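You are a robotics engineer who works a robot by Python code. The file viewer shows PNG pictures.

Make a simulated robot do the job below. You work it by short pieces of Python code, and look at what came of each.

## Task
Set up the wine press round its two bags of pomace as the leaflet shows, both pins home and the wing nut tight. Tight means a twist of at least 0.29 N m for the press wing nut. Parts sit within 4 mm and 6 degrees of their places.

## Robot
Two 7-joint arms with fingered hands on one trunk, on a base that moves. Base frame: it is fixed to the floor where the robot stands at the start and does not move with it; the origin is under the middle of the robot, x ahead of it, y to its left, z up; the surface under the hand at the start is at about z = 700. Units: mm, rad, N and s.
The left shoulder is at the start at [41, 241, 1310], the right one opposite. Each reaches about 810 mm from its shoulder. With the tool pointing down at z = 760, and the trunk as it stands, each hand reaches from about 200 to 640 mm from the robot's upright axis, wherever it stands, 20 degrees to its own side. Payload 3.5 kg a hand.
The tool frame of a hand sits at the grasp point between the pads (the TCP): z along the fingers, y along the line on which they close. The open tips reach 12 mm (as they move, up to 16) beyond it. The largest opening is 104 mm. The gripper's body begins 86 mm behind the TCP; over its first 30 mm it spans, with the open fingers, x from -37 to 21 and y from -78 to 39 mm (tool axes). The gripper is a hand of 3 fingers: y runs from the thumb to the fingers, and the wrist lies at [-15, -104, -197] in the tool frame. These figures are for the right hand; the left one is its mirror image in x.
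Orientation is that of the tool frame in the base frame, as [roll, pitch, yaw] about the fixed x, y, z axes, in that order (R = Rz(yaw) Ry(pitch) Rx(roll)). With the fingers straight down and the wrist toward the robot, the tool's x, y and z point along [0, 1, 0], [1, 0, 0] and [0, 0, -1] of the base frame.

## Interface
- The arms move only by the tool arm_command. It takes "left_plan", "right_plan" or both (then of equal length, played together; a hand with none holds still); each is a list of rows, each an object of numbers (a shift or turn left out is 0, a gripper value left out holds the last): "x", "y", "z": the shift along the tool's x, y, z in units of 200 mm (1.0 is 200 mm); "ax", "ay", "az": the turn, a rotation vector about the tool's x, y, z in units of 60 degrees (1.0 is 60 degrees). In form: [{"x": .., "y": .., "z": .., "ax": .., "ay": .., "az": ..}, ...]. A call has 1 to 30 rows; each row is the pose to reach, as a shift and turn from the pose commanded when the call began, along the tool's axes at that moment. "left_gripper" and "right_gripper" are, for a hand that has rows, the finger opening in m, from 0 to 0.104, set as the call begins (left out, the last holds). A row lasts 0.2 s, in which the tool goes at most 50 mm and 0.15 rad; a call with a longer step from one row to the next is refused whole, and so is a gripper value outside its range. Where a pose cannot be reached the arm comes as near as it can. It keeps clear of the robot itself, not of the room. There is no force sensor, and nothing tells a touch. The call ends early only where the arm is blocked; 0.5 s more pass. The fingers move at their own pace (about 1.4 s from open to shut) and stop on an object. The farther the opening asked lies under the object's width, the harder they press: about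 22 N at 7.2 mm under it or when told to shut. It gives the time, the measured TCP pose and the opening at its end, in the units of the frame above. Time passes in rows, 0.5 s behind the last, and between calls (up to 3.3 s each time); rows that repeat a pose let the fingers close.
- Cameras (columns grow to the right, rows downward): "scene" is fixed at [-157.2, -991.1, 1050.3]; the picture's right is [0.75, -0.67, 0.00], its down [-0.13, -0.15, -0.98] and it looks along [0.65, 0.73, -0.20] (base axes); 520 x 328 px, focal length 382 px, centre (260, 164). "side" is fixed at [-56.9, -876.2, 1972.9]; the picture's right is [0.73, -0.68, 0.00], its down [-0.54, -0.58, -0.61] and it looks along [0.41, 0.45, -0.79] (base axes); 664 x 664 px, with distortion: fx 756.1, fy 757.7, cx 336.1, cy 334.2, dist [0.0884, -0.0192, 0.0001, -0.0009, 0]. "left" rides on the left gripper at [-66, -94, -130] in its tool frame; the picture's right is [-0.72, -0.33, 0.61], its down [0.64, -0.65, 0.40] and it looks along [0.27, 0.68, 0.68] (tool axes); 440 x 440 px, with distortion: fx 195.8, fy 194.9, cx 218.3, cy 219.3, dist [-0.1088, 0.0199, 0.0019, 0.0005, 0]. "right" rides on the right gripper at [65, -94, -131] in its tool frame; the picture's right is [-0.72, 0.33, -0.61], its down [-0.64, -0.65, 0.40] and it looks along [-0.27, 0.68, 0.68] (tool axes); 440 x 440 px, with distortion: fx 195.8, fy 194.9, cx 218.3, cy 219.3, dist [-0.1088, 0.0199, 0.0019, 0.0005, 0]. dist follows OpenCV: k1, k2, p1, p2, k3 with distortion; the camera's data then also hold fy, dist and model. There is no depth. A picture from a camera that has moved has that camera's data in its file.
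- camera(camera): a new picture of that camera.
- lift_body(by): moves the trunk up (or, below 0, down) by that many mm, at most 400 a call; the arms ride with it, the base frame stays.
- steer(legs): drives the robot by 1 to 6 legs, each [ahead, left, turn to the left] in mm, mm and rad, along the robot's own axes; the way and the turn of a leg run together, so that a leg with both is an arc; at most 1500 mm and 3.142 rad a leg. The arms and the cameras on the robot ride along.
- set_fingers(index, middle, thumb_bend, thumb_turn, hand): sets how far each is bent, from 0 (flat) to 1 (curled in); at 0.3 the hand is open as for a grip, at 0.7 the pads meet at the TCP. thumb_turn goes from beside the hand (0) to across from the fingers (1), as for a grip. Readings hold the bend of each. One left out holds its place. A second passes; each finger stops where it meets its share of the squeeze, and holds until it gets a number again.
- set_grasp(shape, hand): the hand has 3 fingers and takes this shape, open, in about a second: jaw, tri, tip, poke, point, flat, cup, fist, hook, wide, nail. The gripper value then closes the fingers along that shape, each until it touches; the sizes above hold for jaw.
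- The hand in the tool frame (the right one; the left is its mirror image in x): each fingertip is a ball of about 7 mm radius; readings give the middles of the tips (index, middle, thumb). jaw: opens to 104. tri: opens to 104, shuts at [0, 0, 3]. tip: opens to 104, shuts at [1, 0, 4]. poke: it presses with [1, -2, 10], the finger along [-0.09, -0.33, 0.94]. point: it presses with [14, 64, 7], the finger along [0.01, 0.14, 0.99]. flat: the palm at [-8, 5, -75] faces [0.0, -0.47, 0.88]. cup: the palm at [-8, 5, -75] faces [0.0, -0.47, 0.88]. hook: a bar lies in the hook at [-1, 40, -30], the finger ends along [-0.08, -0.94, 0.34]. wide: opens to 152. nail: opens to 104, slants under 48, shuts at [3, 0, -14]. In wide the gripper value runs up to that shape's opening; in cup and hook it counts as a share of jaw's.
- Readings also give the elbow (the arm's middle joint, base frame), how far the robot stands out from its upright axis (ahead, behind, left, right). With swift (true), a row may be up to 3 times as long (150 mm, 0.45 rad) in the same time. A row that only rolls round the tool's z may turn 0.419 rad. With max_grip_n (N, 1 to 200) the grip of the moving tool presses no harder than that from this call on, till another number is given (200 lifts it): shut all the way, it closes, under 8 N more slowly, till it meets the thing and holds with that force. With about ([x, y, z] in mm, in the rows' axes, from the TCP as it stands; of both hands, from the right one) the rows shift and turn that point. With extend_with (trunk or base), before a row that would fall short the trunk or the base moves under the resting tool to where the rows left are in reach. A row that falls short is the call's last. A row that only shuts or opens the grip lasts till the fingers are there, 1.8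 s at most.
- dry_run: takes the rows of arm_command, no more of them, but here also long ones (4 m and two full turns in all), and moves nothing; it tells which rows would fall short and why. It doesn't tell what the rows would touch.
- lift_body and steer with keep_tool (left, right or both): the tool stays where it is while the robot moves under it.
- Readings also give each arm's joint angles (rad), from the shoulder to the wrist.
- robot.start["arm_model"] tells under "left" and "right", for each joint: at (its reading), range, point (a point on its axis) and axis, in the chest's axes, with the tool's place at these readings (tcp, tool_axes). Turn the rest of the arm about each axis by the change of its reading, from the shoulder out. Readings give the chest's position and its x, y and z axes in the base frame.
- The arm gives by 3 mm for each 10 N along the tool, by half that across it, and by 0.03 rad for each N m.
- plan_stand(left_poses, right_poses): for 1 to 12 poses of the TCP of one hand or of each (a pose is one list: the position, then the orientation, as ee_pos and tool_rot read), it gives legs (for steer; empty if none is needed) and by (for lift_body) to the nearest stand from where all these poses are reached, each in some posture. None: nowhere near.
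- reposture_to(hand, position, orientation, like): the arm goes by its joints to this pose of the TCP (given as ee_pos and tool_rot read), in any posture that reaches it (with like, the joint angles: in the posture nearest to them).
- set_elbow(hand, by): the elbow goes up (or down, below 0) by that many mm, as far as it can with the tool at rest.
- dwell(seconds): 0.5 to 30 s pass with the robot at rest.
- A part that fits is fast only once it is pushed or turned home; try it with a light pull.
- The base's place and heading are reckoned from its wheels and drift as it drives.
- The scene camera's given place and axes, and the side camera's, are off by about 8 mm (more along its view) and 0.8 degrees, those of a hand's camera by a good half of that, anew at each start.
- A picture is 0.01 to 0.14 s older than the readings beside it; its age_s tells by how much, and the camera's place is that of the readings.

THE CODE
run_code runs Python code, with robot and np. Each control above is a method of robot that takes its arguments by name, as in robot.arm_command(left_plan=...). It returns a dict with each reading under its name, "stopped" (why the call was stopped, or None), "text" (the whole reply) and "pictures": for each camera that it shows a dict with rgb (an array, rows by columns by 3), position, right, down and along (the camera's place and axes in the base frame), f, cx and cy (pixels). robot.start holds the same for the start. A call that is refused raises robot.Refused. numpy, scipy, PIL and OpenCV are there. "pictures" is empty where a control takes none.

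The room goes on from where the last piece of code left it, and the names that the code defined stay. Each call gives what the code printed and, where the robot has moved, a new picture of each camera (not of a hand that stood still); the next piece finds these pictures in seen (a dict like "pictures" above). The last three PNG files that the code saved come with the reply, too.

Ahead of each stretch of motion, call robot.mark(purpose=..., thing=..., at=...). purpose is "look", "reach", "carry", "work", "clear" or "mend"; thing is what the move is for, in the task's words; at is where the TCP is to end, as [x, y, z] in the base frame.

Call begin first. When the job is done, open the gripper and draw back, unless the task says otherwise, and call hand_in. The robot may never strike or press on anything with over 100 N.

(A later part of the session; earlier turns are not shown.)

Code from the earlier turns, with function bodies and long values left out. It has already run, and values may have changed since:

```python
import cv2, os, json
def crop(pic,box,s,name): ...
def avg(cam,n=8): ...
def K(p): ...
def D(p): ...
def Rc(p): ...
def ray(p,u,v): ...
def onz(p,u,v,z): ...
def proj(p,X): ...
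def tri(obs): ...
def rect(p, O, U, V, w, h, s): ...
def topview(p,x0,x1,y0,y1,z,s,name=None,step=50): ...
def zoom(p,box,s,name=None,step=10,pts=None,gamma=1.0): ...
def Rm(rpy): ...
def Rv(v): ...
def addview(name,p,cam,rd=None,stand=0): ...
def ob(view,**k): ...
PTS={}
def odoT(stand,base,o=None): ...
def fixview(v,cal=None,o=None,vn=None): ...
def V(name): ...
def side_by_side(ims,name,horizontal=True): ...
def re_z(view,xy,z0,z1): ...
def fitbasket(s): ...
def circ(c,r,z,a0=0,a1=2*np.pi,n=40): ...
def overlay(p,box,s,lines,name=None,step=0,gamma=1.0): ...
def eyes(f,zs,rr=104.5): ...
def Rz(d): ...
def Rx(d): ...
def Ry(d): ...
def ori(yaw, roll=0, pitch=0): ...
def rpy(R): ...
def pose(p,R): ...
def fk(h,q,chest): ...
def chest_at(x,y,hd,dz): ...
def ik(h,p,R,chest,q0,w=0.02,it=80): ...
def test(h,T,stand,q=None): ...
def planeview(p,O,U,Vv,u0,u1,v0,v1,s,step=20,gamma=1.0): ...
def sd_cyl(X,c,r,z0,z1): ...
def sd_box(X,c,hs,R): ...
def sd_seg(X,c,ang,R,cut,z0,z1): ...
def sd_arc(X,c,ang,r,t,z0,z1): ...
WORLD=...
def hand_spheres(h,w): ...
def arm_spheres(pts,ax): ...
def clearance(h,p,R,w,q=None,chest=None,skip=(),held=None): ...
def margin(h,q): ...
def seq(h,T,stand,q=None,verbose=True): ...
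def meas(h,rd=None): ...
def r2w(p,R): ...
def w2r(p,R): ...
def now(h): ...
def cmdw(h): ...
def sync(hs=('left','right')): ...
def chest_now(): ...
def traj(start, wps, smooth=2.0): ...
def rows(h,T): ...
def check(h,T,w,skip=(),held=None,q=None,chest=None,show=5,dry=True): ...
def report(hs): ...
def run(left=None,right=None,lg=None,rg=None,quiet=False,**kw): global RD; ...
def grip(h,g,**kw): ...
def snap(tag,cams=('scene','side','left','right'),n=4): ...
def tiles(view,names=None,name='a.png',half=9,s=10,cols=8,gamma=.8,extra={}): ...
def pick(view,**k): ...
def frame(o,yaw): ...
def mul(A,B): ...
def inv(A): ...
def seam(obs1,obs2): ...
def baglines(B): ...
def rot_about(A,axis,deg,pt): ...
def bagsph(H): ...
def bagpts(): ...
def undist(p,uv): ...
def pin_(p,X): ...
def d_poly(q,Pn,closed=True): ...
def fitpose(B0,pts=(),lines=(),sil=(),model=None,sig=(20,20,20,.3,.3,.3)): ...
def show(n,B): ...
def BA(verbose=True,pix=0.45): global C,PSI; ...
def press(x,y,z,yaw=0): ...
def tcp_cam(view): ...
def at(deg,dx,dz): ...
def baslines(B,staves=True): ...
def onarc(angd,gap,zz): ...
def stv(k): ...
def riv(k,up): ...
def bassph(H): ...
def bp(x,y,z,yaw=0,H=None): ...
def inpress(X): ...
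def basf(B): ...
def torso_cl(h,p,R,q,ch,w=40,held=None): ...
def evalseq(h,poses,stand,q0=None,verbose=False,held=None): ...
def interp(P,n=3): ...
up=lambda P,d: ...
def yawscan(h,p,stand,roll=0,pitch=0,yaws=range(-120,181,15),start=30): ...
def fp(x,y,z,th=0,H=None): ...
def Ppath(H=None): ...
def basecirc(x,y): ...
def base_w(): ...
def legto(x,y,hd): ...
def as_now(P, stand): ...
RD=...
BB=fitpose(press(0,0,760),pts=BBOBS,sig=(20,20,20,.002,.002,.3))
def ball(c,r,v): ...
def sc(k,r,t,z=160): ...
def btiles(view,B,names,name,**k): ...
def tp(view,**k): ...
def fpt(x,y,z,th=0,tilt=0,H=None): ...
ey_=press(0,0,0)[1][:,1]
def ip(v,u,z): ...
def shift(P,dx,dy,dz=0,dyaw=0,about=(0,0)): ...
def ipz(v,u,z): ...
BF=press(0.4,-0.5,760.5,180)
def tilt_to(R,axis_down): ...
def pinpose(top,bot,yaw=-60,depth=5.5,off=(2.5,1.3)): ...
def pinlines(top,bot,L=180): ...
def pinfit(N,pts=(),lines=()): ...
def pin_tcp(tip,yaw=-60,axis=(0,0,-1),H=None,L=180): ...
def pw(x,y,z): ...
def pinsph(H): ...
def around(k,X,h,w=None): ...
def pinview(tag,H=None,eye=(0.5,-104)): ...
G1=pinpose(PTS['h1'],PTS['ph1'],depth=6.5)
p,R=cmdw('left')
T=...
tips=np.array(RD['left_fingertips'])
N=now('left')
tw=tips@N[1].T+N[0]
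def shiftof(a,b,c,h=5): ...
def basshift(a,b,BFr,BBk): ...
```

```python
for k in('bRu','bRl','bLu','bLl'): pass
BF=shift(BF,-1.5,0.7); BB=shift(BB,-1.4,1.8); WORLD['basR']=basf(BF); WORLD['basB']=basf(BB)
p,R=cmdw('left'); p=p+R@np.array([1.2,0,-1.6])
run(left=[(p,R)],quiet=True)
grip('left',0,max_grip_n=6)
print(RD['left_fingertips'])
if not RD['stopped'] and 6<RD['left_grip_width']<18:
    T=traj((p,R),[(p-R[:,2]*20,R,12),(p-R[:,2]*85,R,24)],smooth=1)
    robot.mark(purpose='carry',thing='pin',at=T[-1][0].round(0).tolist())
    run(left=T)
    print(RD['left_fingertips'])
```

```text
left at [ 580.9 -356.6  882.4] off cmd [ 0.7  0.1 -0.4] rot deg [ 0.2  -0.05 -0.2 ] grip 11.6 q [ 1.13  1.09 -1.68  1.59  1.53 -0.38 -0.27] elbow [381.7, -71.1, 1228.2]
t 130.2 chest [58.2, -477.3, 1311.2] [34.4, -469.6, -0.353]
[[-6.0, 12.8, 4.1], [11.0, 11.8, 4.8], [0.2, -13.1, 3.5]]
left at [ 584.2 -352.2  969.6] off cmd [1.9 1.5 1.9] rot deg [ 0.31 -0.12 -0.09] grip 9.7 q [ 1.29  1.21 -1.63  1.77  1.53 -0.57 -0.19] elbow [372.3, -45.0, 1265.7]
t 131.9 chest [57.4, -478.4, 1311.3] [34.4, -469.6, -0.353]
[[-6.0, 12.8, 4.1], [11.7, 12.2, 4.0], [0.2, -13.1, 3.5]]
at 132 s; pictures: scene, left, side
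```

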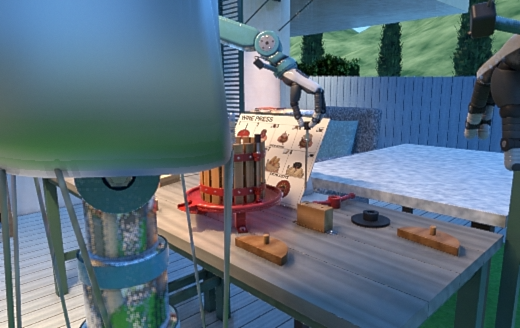

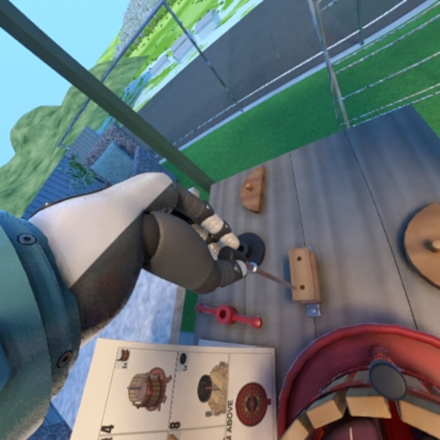

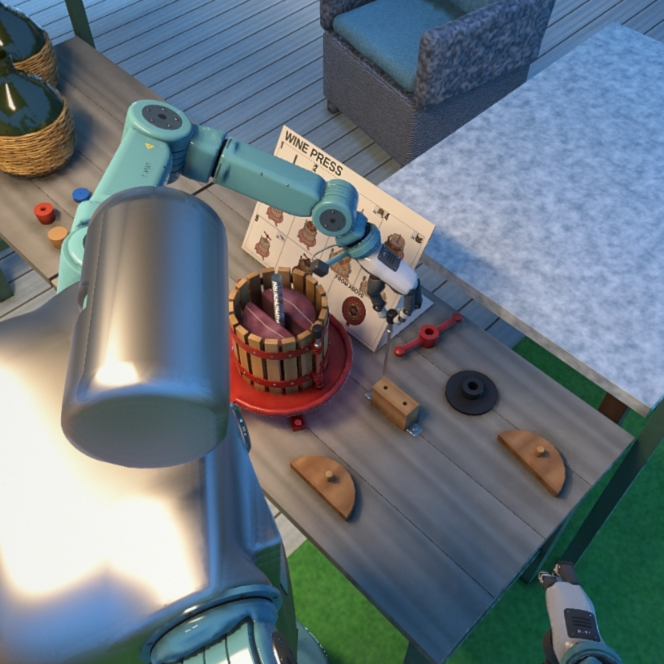

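```python
snap('56',('left','side','scene'))
N=now('left'); top=N[0]+N[1]@np.array([2.5,1.2,-4.5]); bot=top+N[1][:,2]*180
side_by_side([overlay(V(k),b,s,pinlines(top,bot,180),gamma=.7,step=10) for k,b,s in(('L56',(205,225,315,305),7),('Sd56',around('Sd56',(top+bot)/2,40,15),10),('S56',around('S56',(top+bot)/2,45,15),9))],'a.png')
side_by_side([zoom(V(k),b,s,gamma=.7,step=5) for k,b,s in(('L56',(240,255,305,300),12),('Sd56',around('Sd56',(top+bot)/2,38,10),12),('S56',around('S56',(top+bot)/2,42,10),11))],'b.png')
```

```text
at 132 s; pictures: a.png, b.png
```

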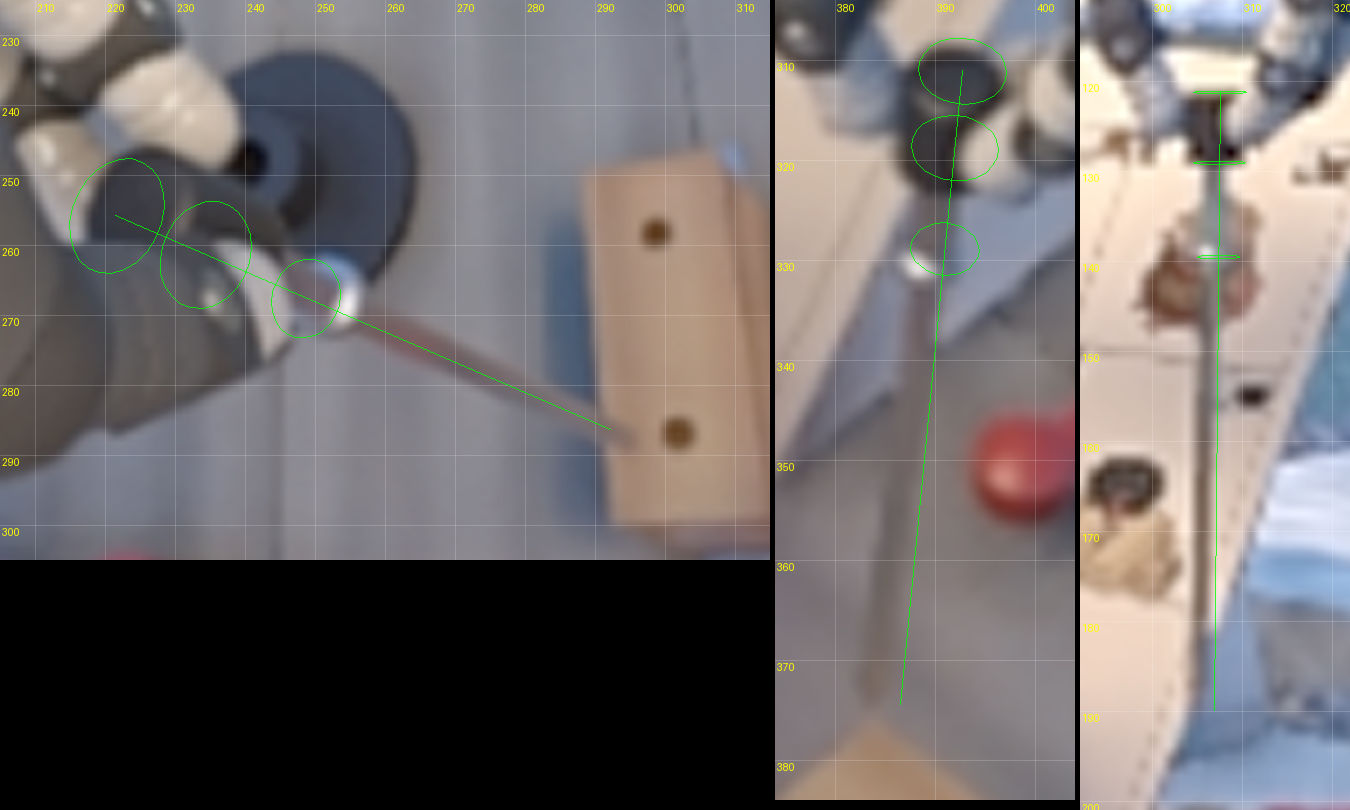

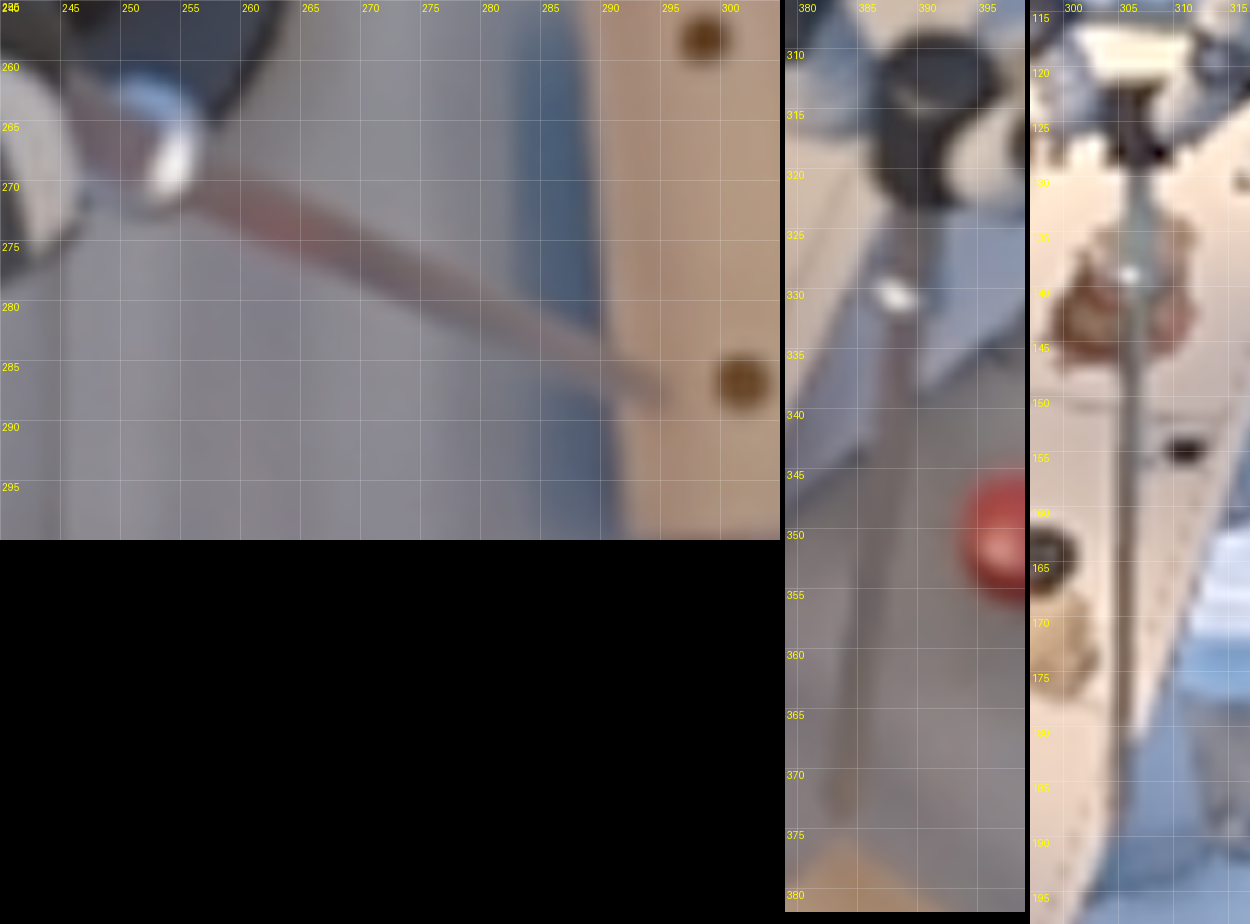

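```python
PN=pinfit(now('left'),pts=[('L56',0,(224.8,254.6)),('Sd56',0,(392.0,311.6)),('Sd56',47,(389.5,328.7)),('L56',47,(251.3,267.3))],lines=[('L56',[(275,278.3),(290,285.3)]),('Sd56',[(386.2,355),(384.0,372)]),('S56',[(307.0,126),(306.0,155),(305.4,175)])])
HP=mul(inv(now('left')),PN); print('top in tool',HP[0].round(1),'axis in tool',HP[1][:,2].round(4))
HPc=mul(inv(tcp_cam('L56')),PN); print(HPc[0].round(1))
del WORLD['pin1']
HP=((HP[0]+HPc[0])/2,HP[1])
W=[pin_tcp(pw(*a)) for a in[(80,-120,940),(55,20,942),(4,112,935),(-1,104.3,906)]]
T=traj(cmdw('left'),[(W[0][0],W[0][1],38),(W[1][0],W[1][1],40),(W[2][0],W[2][1],30),(W[3][0],W[3][1],12)],smooth=2)
check('left',T,10,held=pinsph(HP),show=6)
robot.mark(purpose='carry',thing='pin',at=T[-1][0].round(0).tolist())
run(left=T)
```

```text
res [-0.7 -0.1 -0.4  0.3 -0.1  0.9  0.1  0.1 -0.1 -0.1  0.1  0.2 -0.3 -0.1 -0. ]
top in tool [-0.7 -0.1 -5.3] axis in tool [ 0.001 -0.018  1.   ]
[ 0.2  0.6 -5. ]
left 16 rows; ik err 0.0 margin 0.54 q [ 1.55  2.03 -1.64  1.78  2.18 -1.08 -1.14] [('held-basB', 8, 15), ('held-basR', 9, 15), ('held-bagF', 40, 15), ('held-bagB', 41, 15), ('held-holder', 41, 0), ('held-spindle', 43, 8)]
dry: every row is in reach
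left fingertips at the last pose, as now bent (base frame): [[477.0, -72.0, 1078.0], [492.0, -62.0, 1078.0], [469.0, -47.0, 1079.0]]
left at [ 478.3  -65.5 1083.2] off cmd [-0.7 -0.7  2.4] rot deg [ 0.04 -0.19 -0.1 ] grip 10.2 q [ 1.6   2.03 -1.67  1.79  2.15 -1.09 -1.12] elbow [155.0, 42.8, 1312.4]
t 135.4 chest [57.3, -478.2, 1311.6] [34.4, -469.6, -0.353]
at 135 s; pictures: scene, left, side
```

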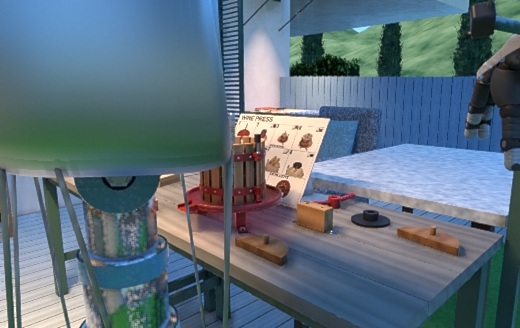

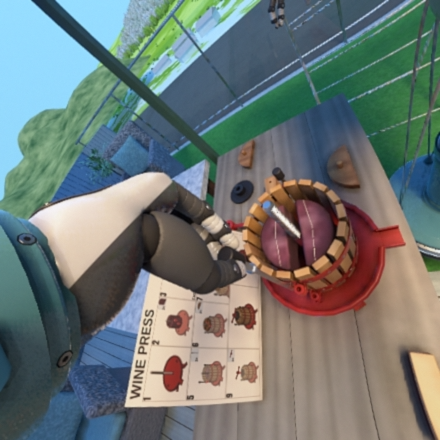

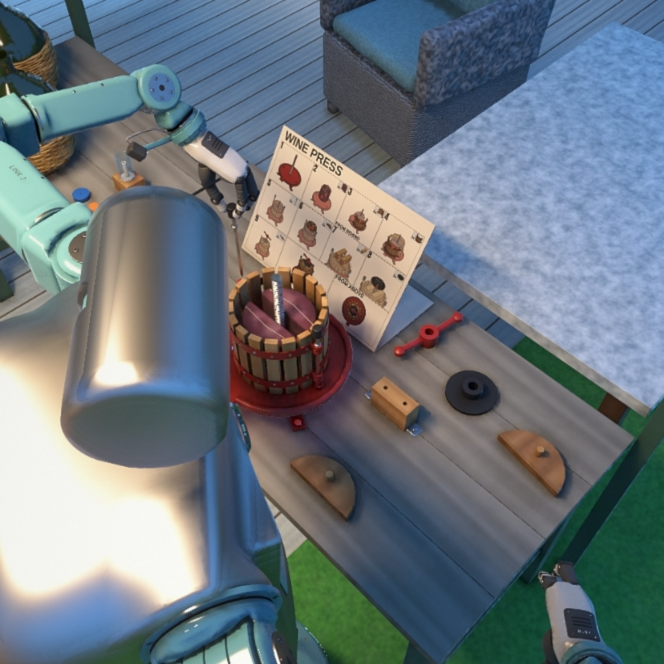

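```python
pinview('57',eye=(-1,104.3))
side_by_side([zoom(V('L57'),(268,268,325,310),16,gamma=.7,step=5),zoom(V('Sd57'),(222,200,256,295),10,gamma=.7,step=5)],'b.png')
```

```text
[  -1.8  103.6 1088.4] [ -1.1 103.7 908.4] [[-6.0, 12.8, 4.1], [10.5, 11.9, 3.4], [0.2, -13.1, 3.5]]
at 135 s; pictures: a.png, b.png
```

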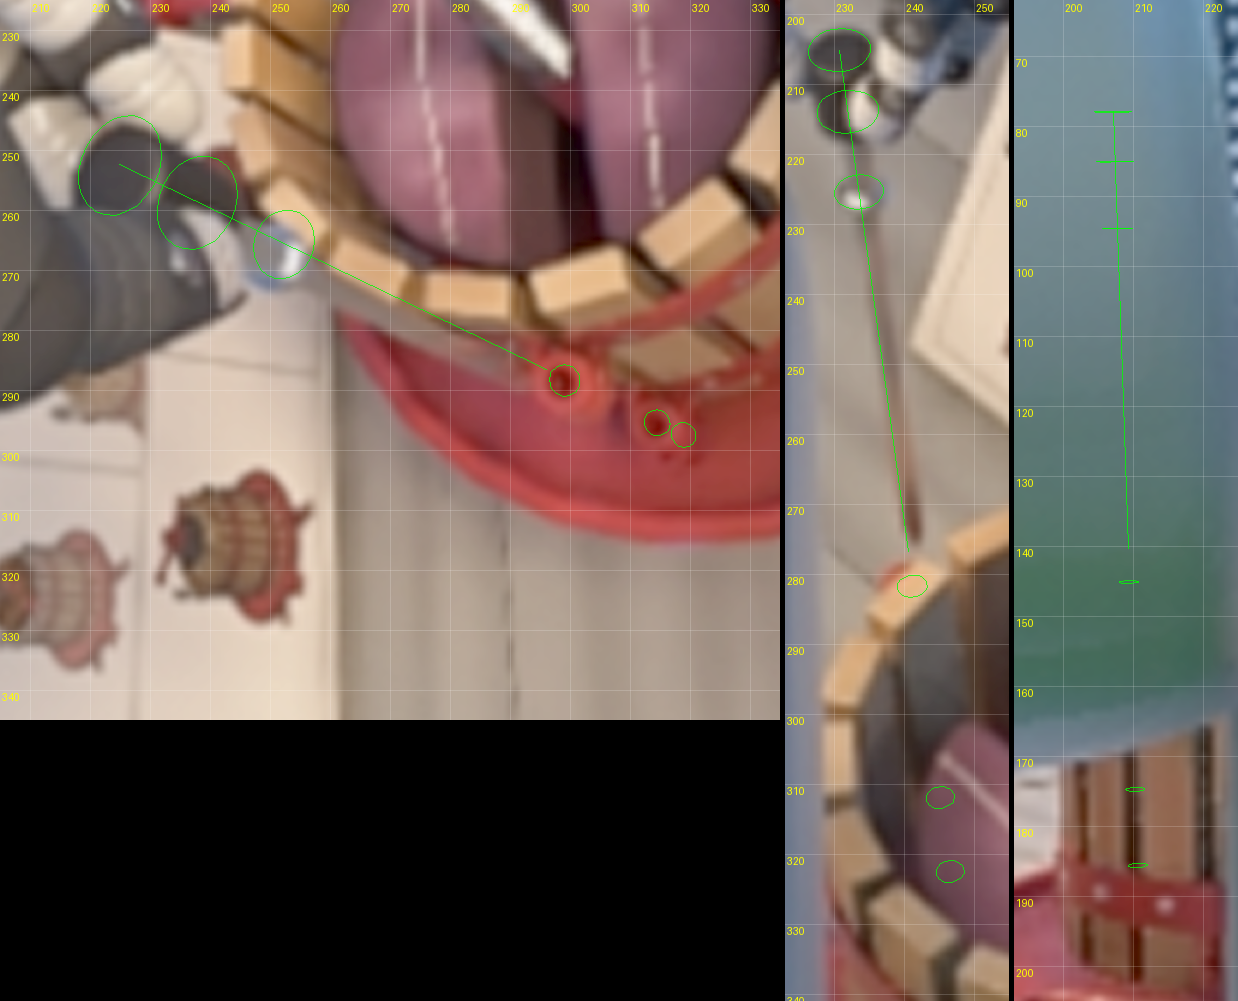

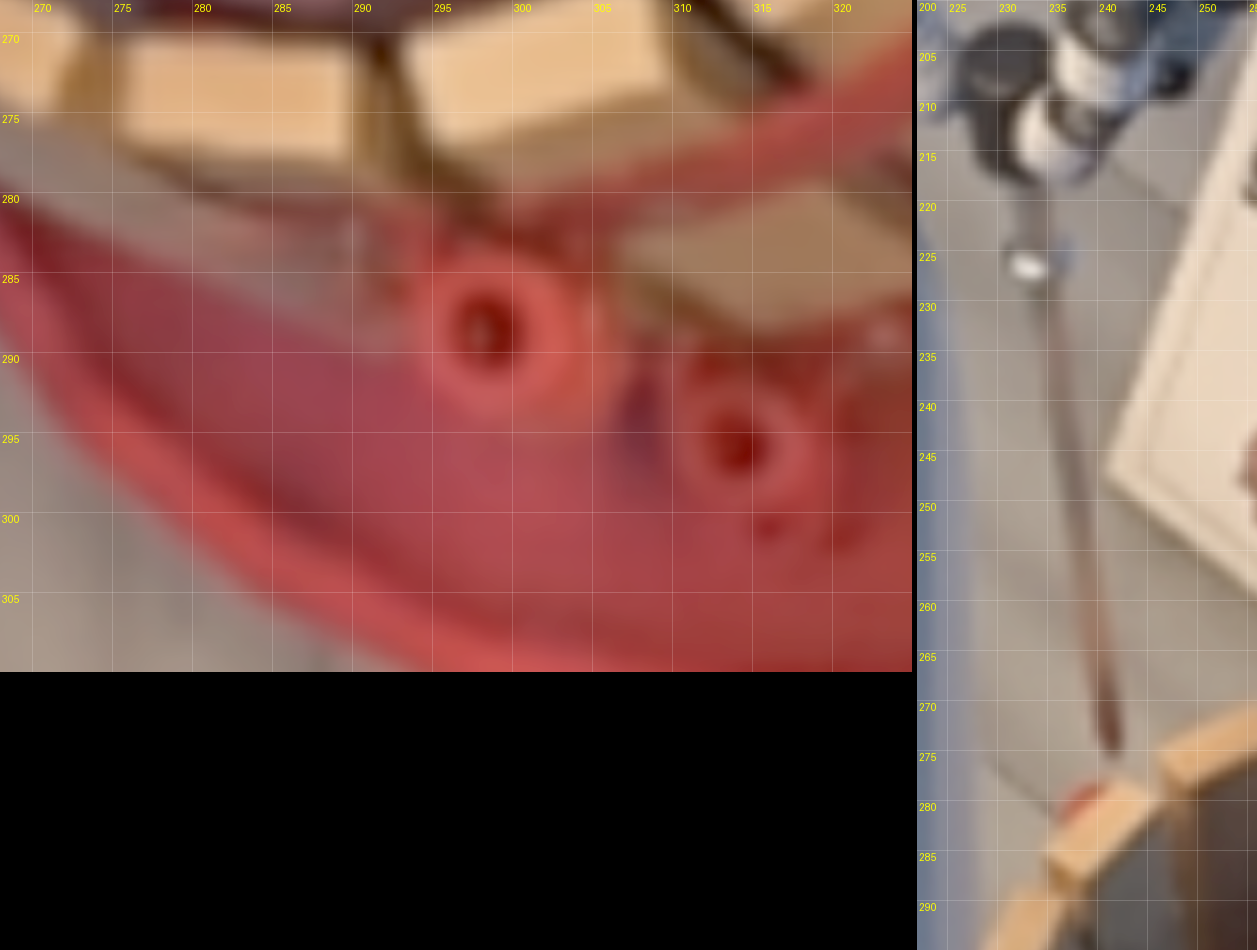

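```python
side_by_side([zoom(V('L57'),(212,240,305,298),13,gamma=.8,step=5)],'a.png')
side_by_side([zoom(V('L56'),(212,240,305,298),13,gamma=.8,step=5)],'b.png')
tiles('L57',['tip','TL','BL','k1','k2','disc','tnr','tfr','b1nr','b1fr','s1','p1R','p1L','i2'],'c.png',half=12,s=7,cols=7)
```

```text
at 135 s; pictures: a.png, b.png, c.png
```

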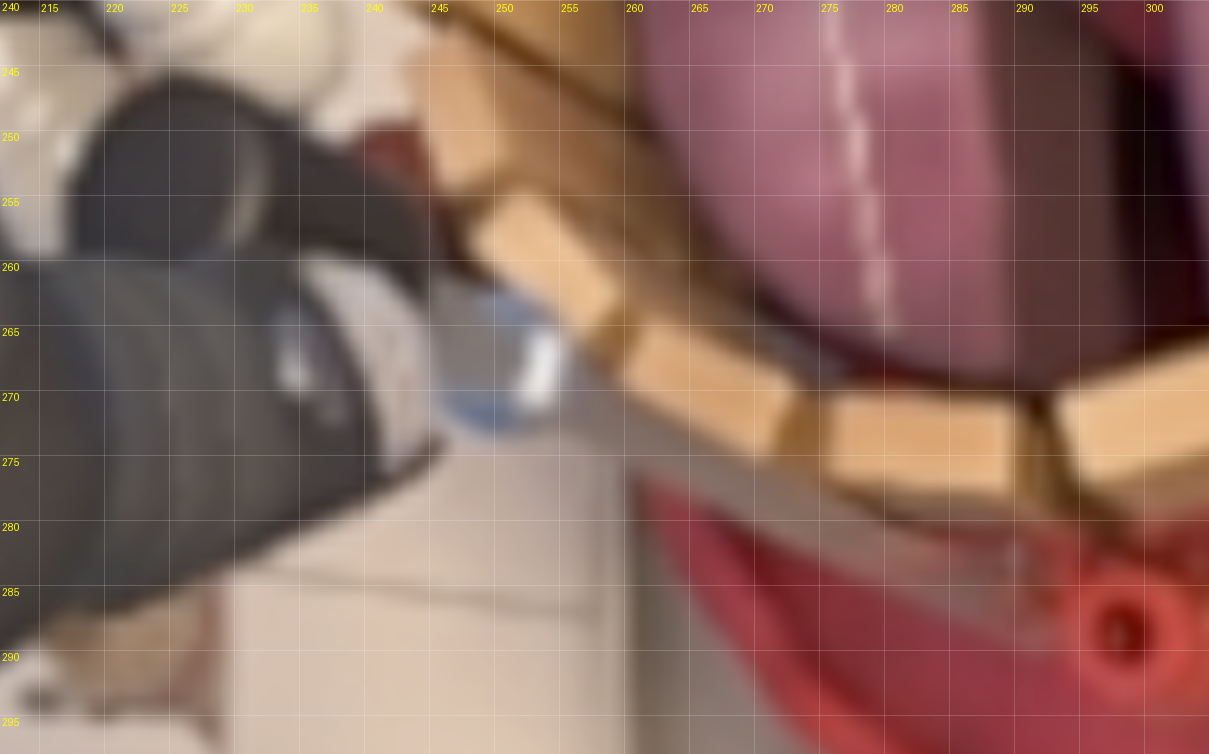

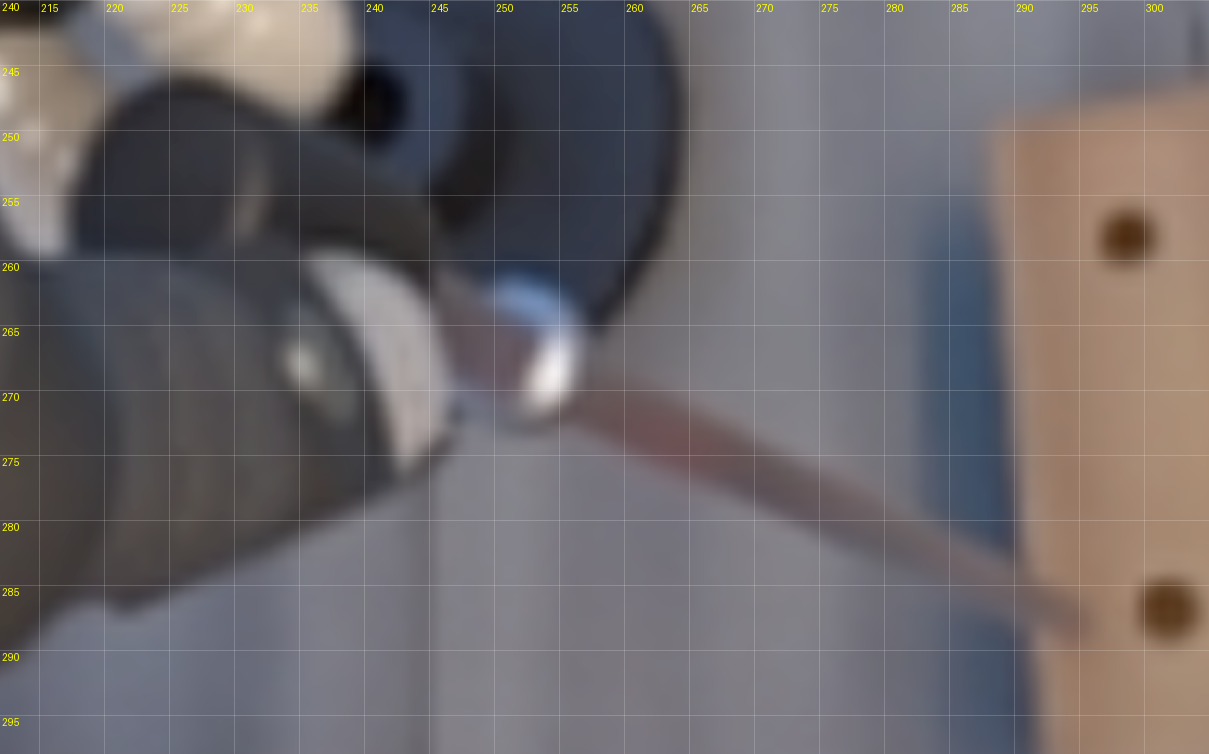

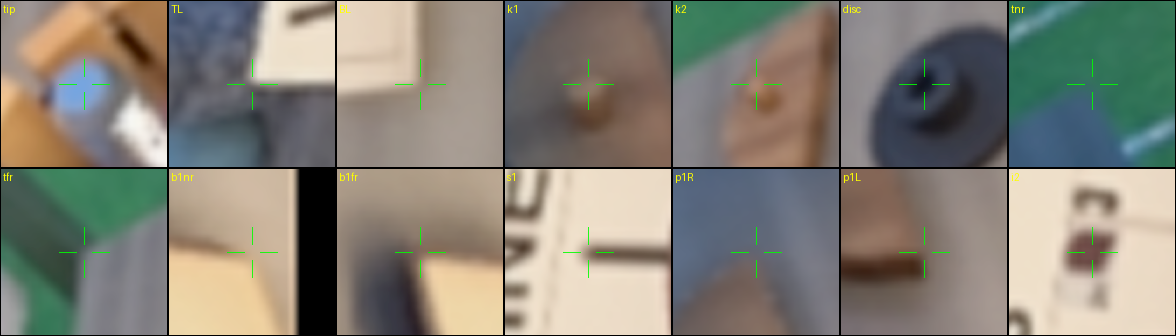

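```python
pick('L57',tip=(79,87),TL=(249,84),BL=(417,89),k1=(587,91),disc=(922,87),tnr=(1088,87),tfr=(80,253),b1nr=(246,256),b1fr=(413,256),p1R=(753,254),i2=(1089,253))
BA(False)
N=now('left')
PN=pinfit(N,pts=[('L57',0,(224.7,254.6)),('Sd57',0,(231.0,205.3)),('Sd57',47,(233.9,225.6)),('L57',47,(250.4,267.7)),('Sd57',179,(241.65,275.3))],lines=[('L57',[(270,278.3),(280,283.0),(290,288.0)]),('Sd57',[(237.8,250),(240.9,270)])])
HP=mul(inv(N),PN); print('top in tool',HP[0].round(1),'axis in tool',HP[1][:,2].round(4))
print('top',inpress(PN[0]).round(1),'tip',inpress(PN[0]+PN[1][:,2]*180).round(1))
print('eye up',ipz('L57',(298.6,288.6),894),'low',ipz('L57',(314.2,295.8),804))
```

```text
rms px 0.25 big: [('R0', 'p1L', [1.3, -0.0]), ('L1', 'b1fr', [-1.3, 1.9])]
C [ 482.8 -169.4] 1.64 tip z 993.3 sock z 770.3
res [-0.3 -0.   0.   0.3  0.2 -0.3  0.3  0.4  0.  -0.4  0.4  0.1  0.   0.1  0. ]
top in tool [ 1.1  0.  -3.4] axis in tool [ 0.027 -0.019  0.999]
top [  -0.9  104.2 1086.6] tip [  3.7 106.6 906.7]
eye up [ -1.3 103.9] low [ -1.6 104.2]
at 135 s; pictures: none, as the robot has not moved
```

```python
def corr(h,Ptarget):
    # command that brings the measured pose to the target, keeping the present tracking offset
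    return mul(mul(Ptarget,inv(now(h))),cmdw(h))
b=corr('left',pin_tcp(pw(-1.3,103.9,901)))
T=traj(cmdw('left'),[(b[0],b[1],4,.012)],smooth=1)
robot.mark(purpose='carry',thing='pin',at=T[-1][0].round(0).tolist())
run(left=T)
```

```text
left at [ 477.6  -66.4 1076.1] off cmd [-0.6 -1.   0.8] rot deg [ 0.04 -0.01 -0.07] grip 11.0 q [ 1.6   2.02 -1.68  1.76  2.17 -1.1  -1.13] elbow [159.4, 45.0, 1314.0]
t 136.5 chest [57.4, -478.3, 1311.6] [34.4, -469.6, -0.353]
at 137 s; pictures: scene, left, side
```

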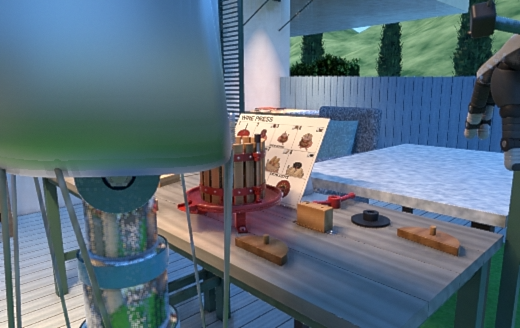

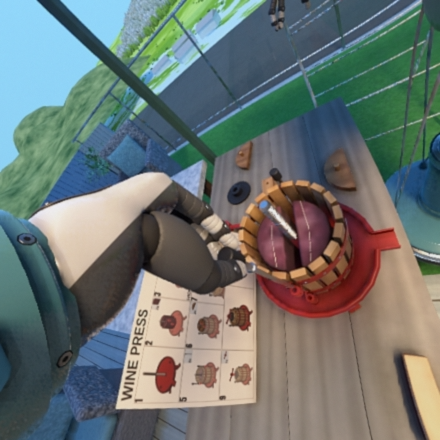

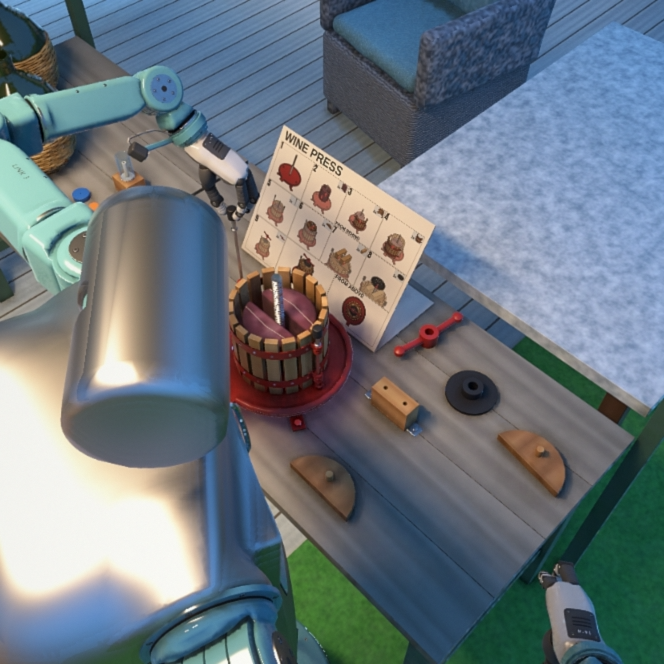

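```python
pinview('58',eye=(-1.3,103.9))
side_by_side([zoom(V('L58'),(262,268,322,308),15,gamma=.7,step=5),zoom(V('Sd58'),(222,200,256,295),10,gamma=.7,step=5)],'b.png')
```

```text
[  -1.3  103.6 1079.4] [ -1.8 103.7 899.4] [[-5.8, 11.7, 4.0], [10.5, 11.9, 3.4], [0.2, -13.1, 3.5]]
at 137 s; pictures: a.png, b.png
```

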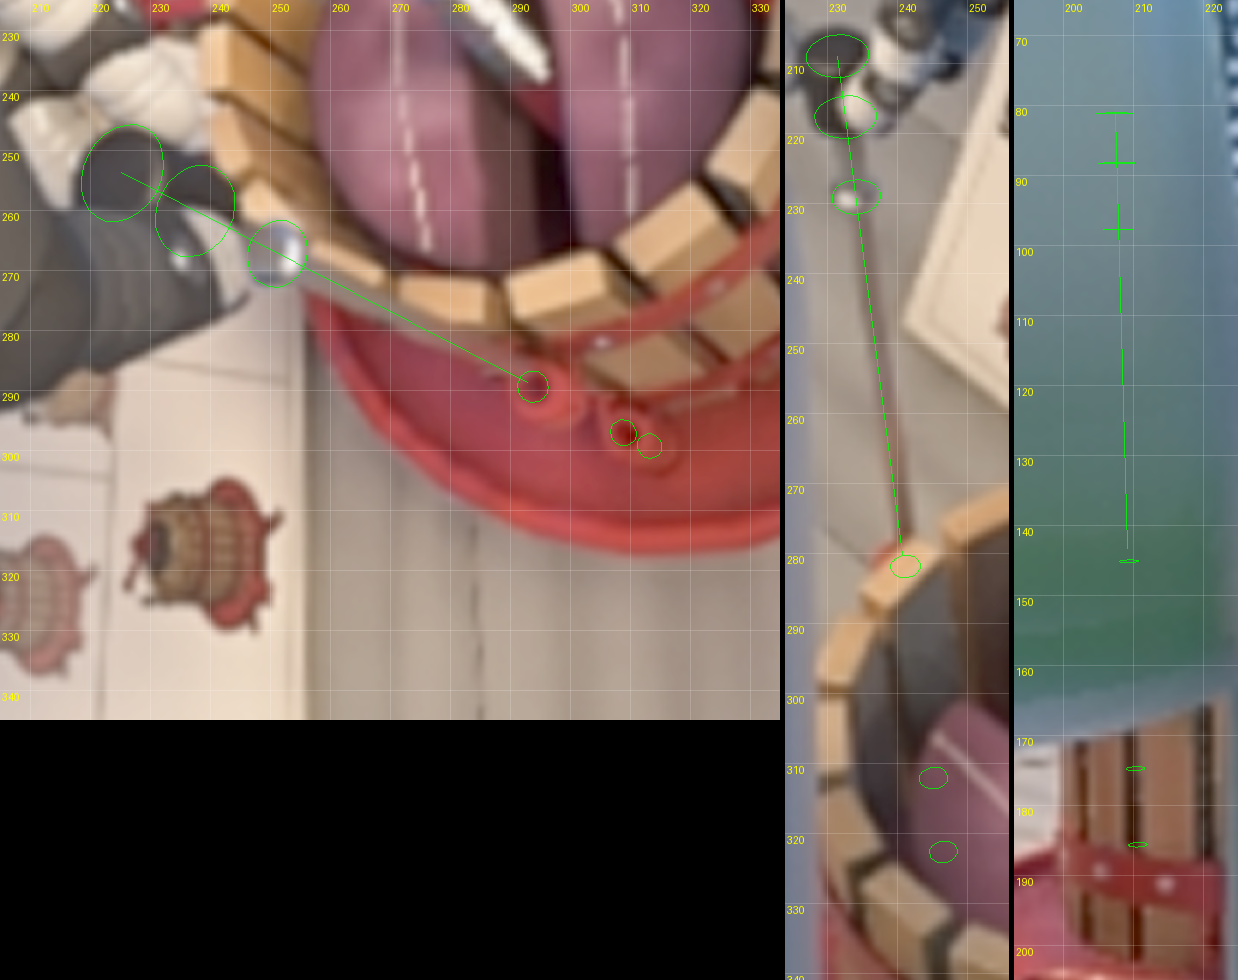

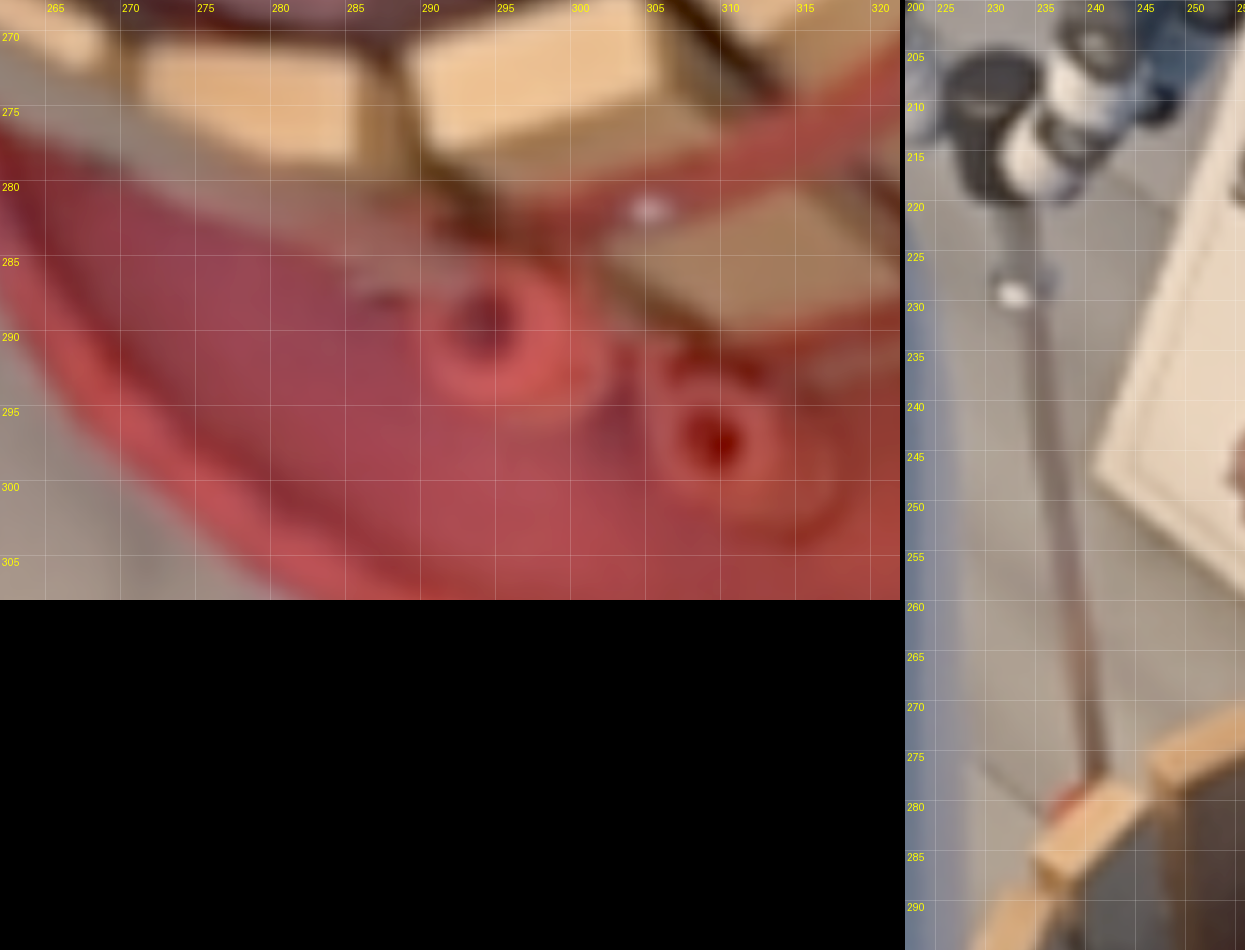

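```python
snap('59',('left','side'),n=8)
side_by_side([zoom(V('L59'),(212,240,305,298),13,gamma=.8,step=5)],'a.png')
def ridge_side(view,rows_,u0,slope,v0,w=4):
    g=V(view)['rgb'].astype(float).mean(2); out=[]
    for v in rows_:
        c=u0+slope*(v-v0); us=np.arange(int(round(c))-w,int(round(c))+w+1); r=g[v,us]; bg=np.interp(us,[us[0],us[-1]],[r[0],r[-1]]); d=np.maximum(bg-r,0); out.append((round(float((d*us).sum()/d.sum()),2),v))
    return out
print(ridge_side('Sd59',[235,240,255,260,265,270,274],235.5,.14,237)); print(ridge_side('Sd57',[235,240,255,260,265,270],236,.15,237))
tiles('L59',['tip','TL','BL','k1','k2','disc','tnr','tfr','b1nr','b1fr','s1','p1R','p1L','i2'],'c.png',half=12,s=7,cols=7)
```

```text
[(235.27, 235), (235.69, 240), (237.97, 255), (238.59, 260), (239.47, 265), (240.14, 270), (240.72, 274)]
[(236.05, 235), (236.28, 240), (238.47, 255), (239.15, 260), (240.13, 265), (240.93, 270)]
at 137 s; pictures: a.png, c.png
```

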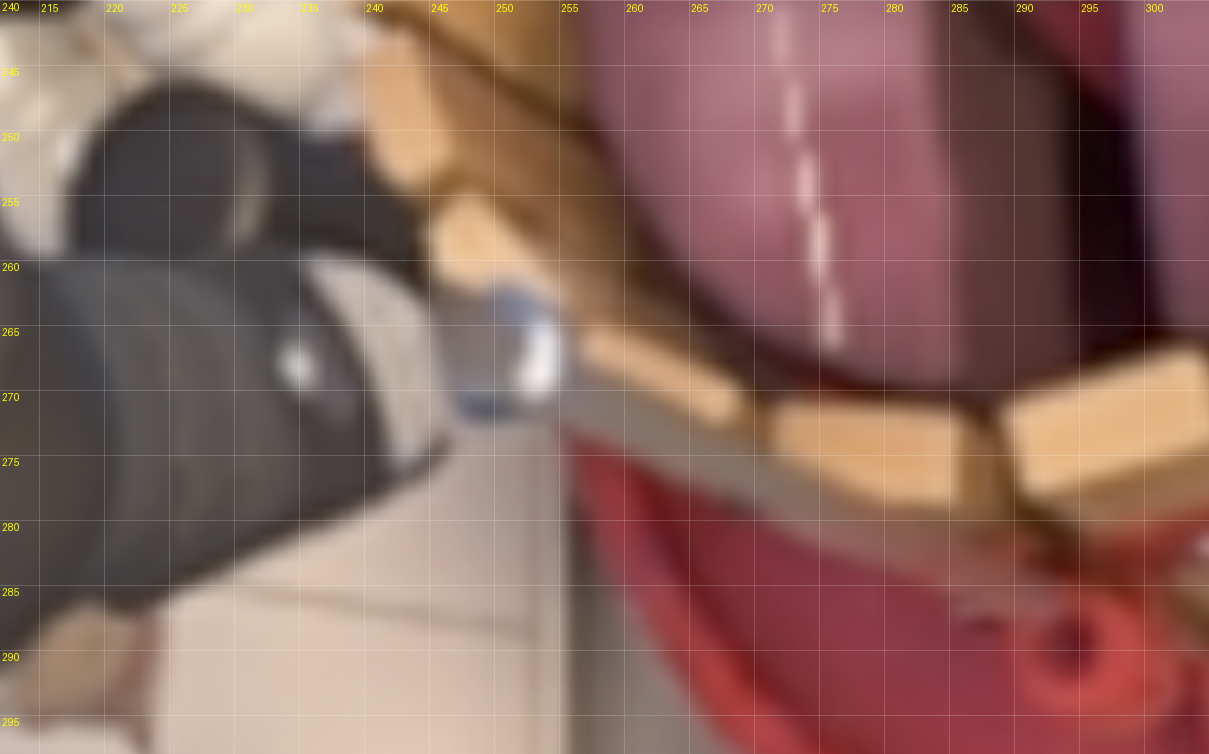

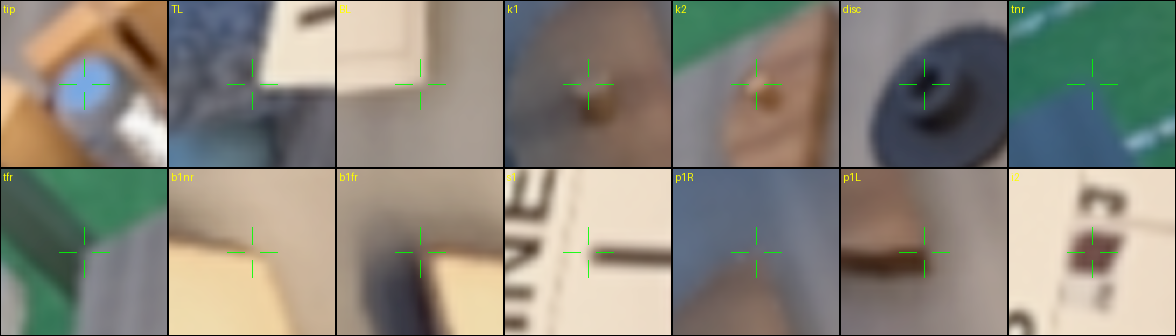

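```python
pick('L59',tip=(84,86),TL=(258,86),BL=(426,88),k1=(591,90),disc=(924,85),tnr=(1089,86),tfr=(82,250),b1nr=(255,251),b1fr=(422,252),p1R=(756,253),i2=(1097,253))
BA(False)
N=now('left')
PN=pinfit(N,pts=[('L59',0,(224.7,254.8)),('Sd59',0,(230.7,208.3)),('Sd59',47,(233.7,228.4)),('L59',47,(250.2,267.2))],lines=[('L59',[(260,272.4),(270,276.8),(280,281.1),(290,285.3)]),('Sd59',[(235.7,240),(237.95,255),(239.45,265),(240.72,274)])])
HP=mul(inv(N),PN); print('top in tool',HP[0].round(1),'axis in tool',HP[1][:,2].round(4))
print('top',inpress(PN[0]).round(1),'tip',inpress(PN[0]+PN[1][:,2]*180).round(1))
print('eye up',ipz('L59',(294.3,289.5),894),'low',ipz('L59',(309.6,297.2),804))
```

```text
rms px 0.25 big: [('R0', 'p1L', [1.3, -0.0]), ('L1', 'b1fr', [-1.3, 1.9])]
C [ 482.9 -169.3] 1.63 tip z 993.2 sock z 770.2
res [-0.2  0.1  0.2 -0.5  0.3 -0.2  0.6  0.2  0.6  0.3 -0.1 -0.5  0.1  0.   0.   0.1]
top in tool [ 1.6 -1.1 -5.2] axis in tool [ 0.018 -0.     1.   ]
top [  -1.2  104.9 1081.3] tip [ -1.5 101.2 901.3]
eye up [ -1.5 103.8] low [ -2.  103.8]
at 137 s; pictures: none, as the robot has not moved
```

```python
p,R=cmdw('left'); a=(p+2.5*ey_+[0,0,-2],R); a2=(a[0]+[0,0,-10],R)
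b=corr('left',pin_tcp(pw(-1.5,103.8,872)))
T=[a,a]+traj(a,[(a2[0],R,4),(b[0],b[1],6,.01)],smooth=1)
robot.mark(purpose='work',thing='pin',at=(b[0]+[0,0,-110]).round(0).tolist())
run(left=T)
pinview('60',eye=(-1.5,103.8))
side_by_side([zoom(V('L60'),(212,240,315,305),11,gamma=.7,step=5),zoom(V('Sd60'),(222,205,256,295),9,gamma=.7,step=5)],'b.png')
```

```text
left at [ 476.9  -66.3 1047.3] off cmd [-1.2  0.1  1.3] rot deg [-0.29 -0.17  0.  ] grip 11.0 q [ 1.58  2.   -1.77  1.76  2.16 -1.01 -1.17] elbow [164.9, 45.6, 1308.4]
t 138.6 chest [57.3, -478.3, 1311.6] [34.4, -469.6, -0.353]
[  -2.   105.  1052.5] [ -1.6 103.9 872.5] [[-5.8, 11.7, 4.0], [10.5, 11.9, 3.4], [0.2, -13.1, 3.5]]
at 139 s; pictures: scene, left, side, a.png, b.png
```

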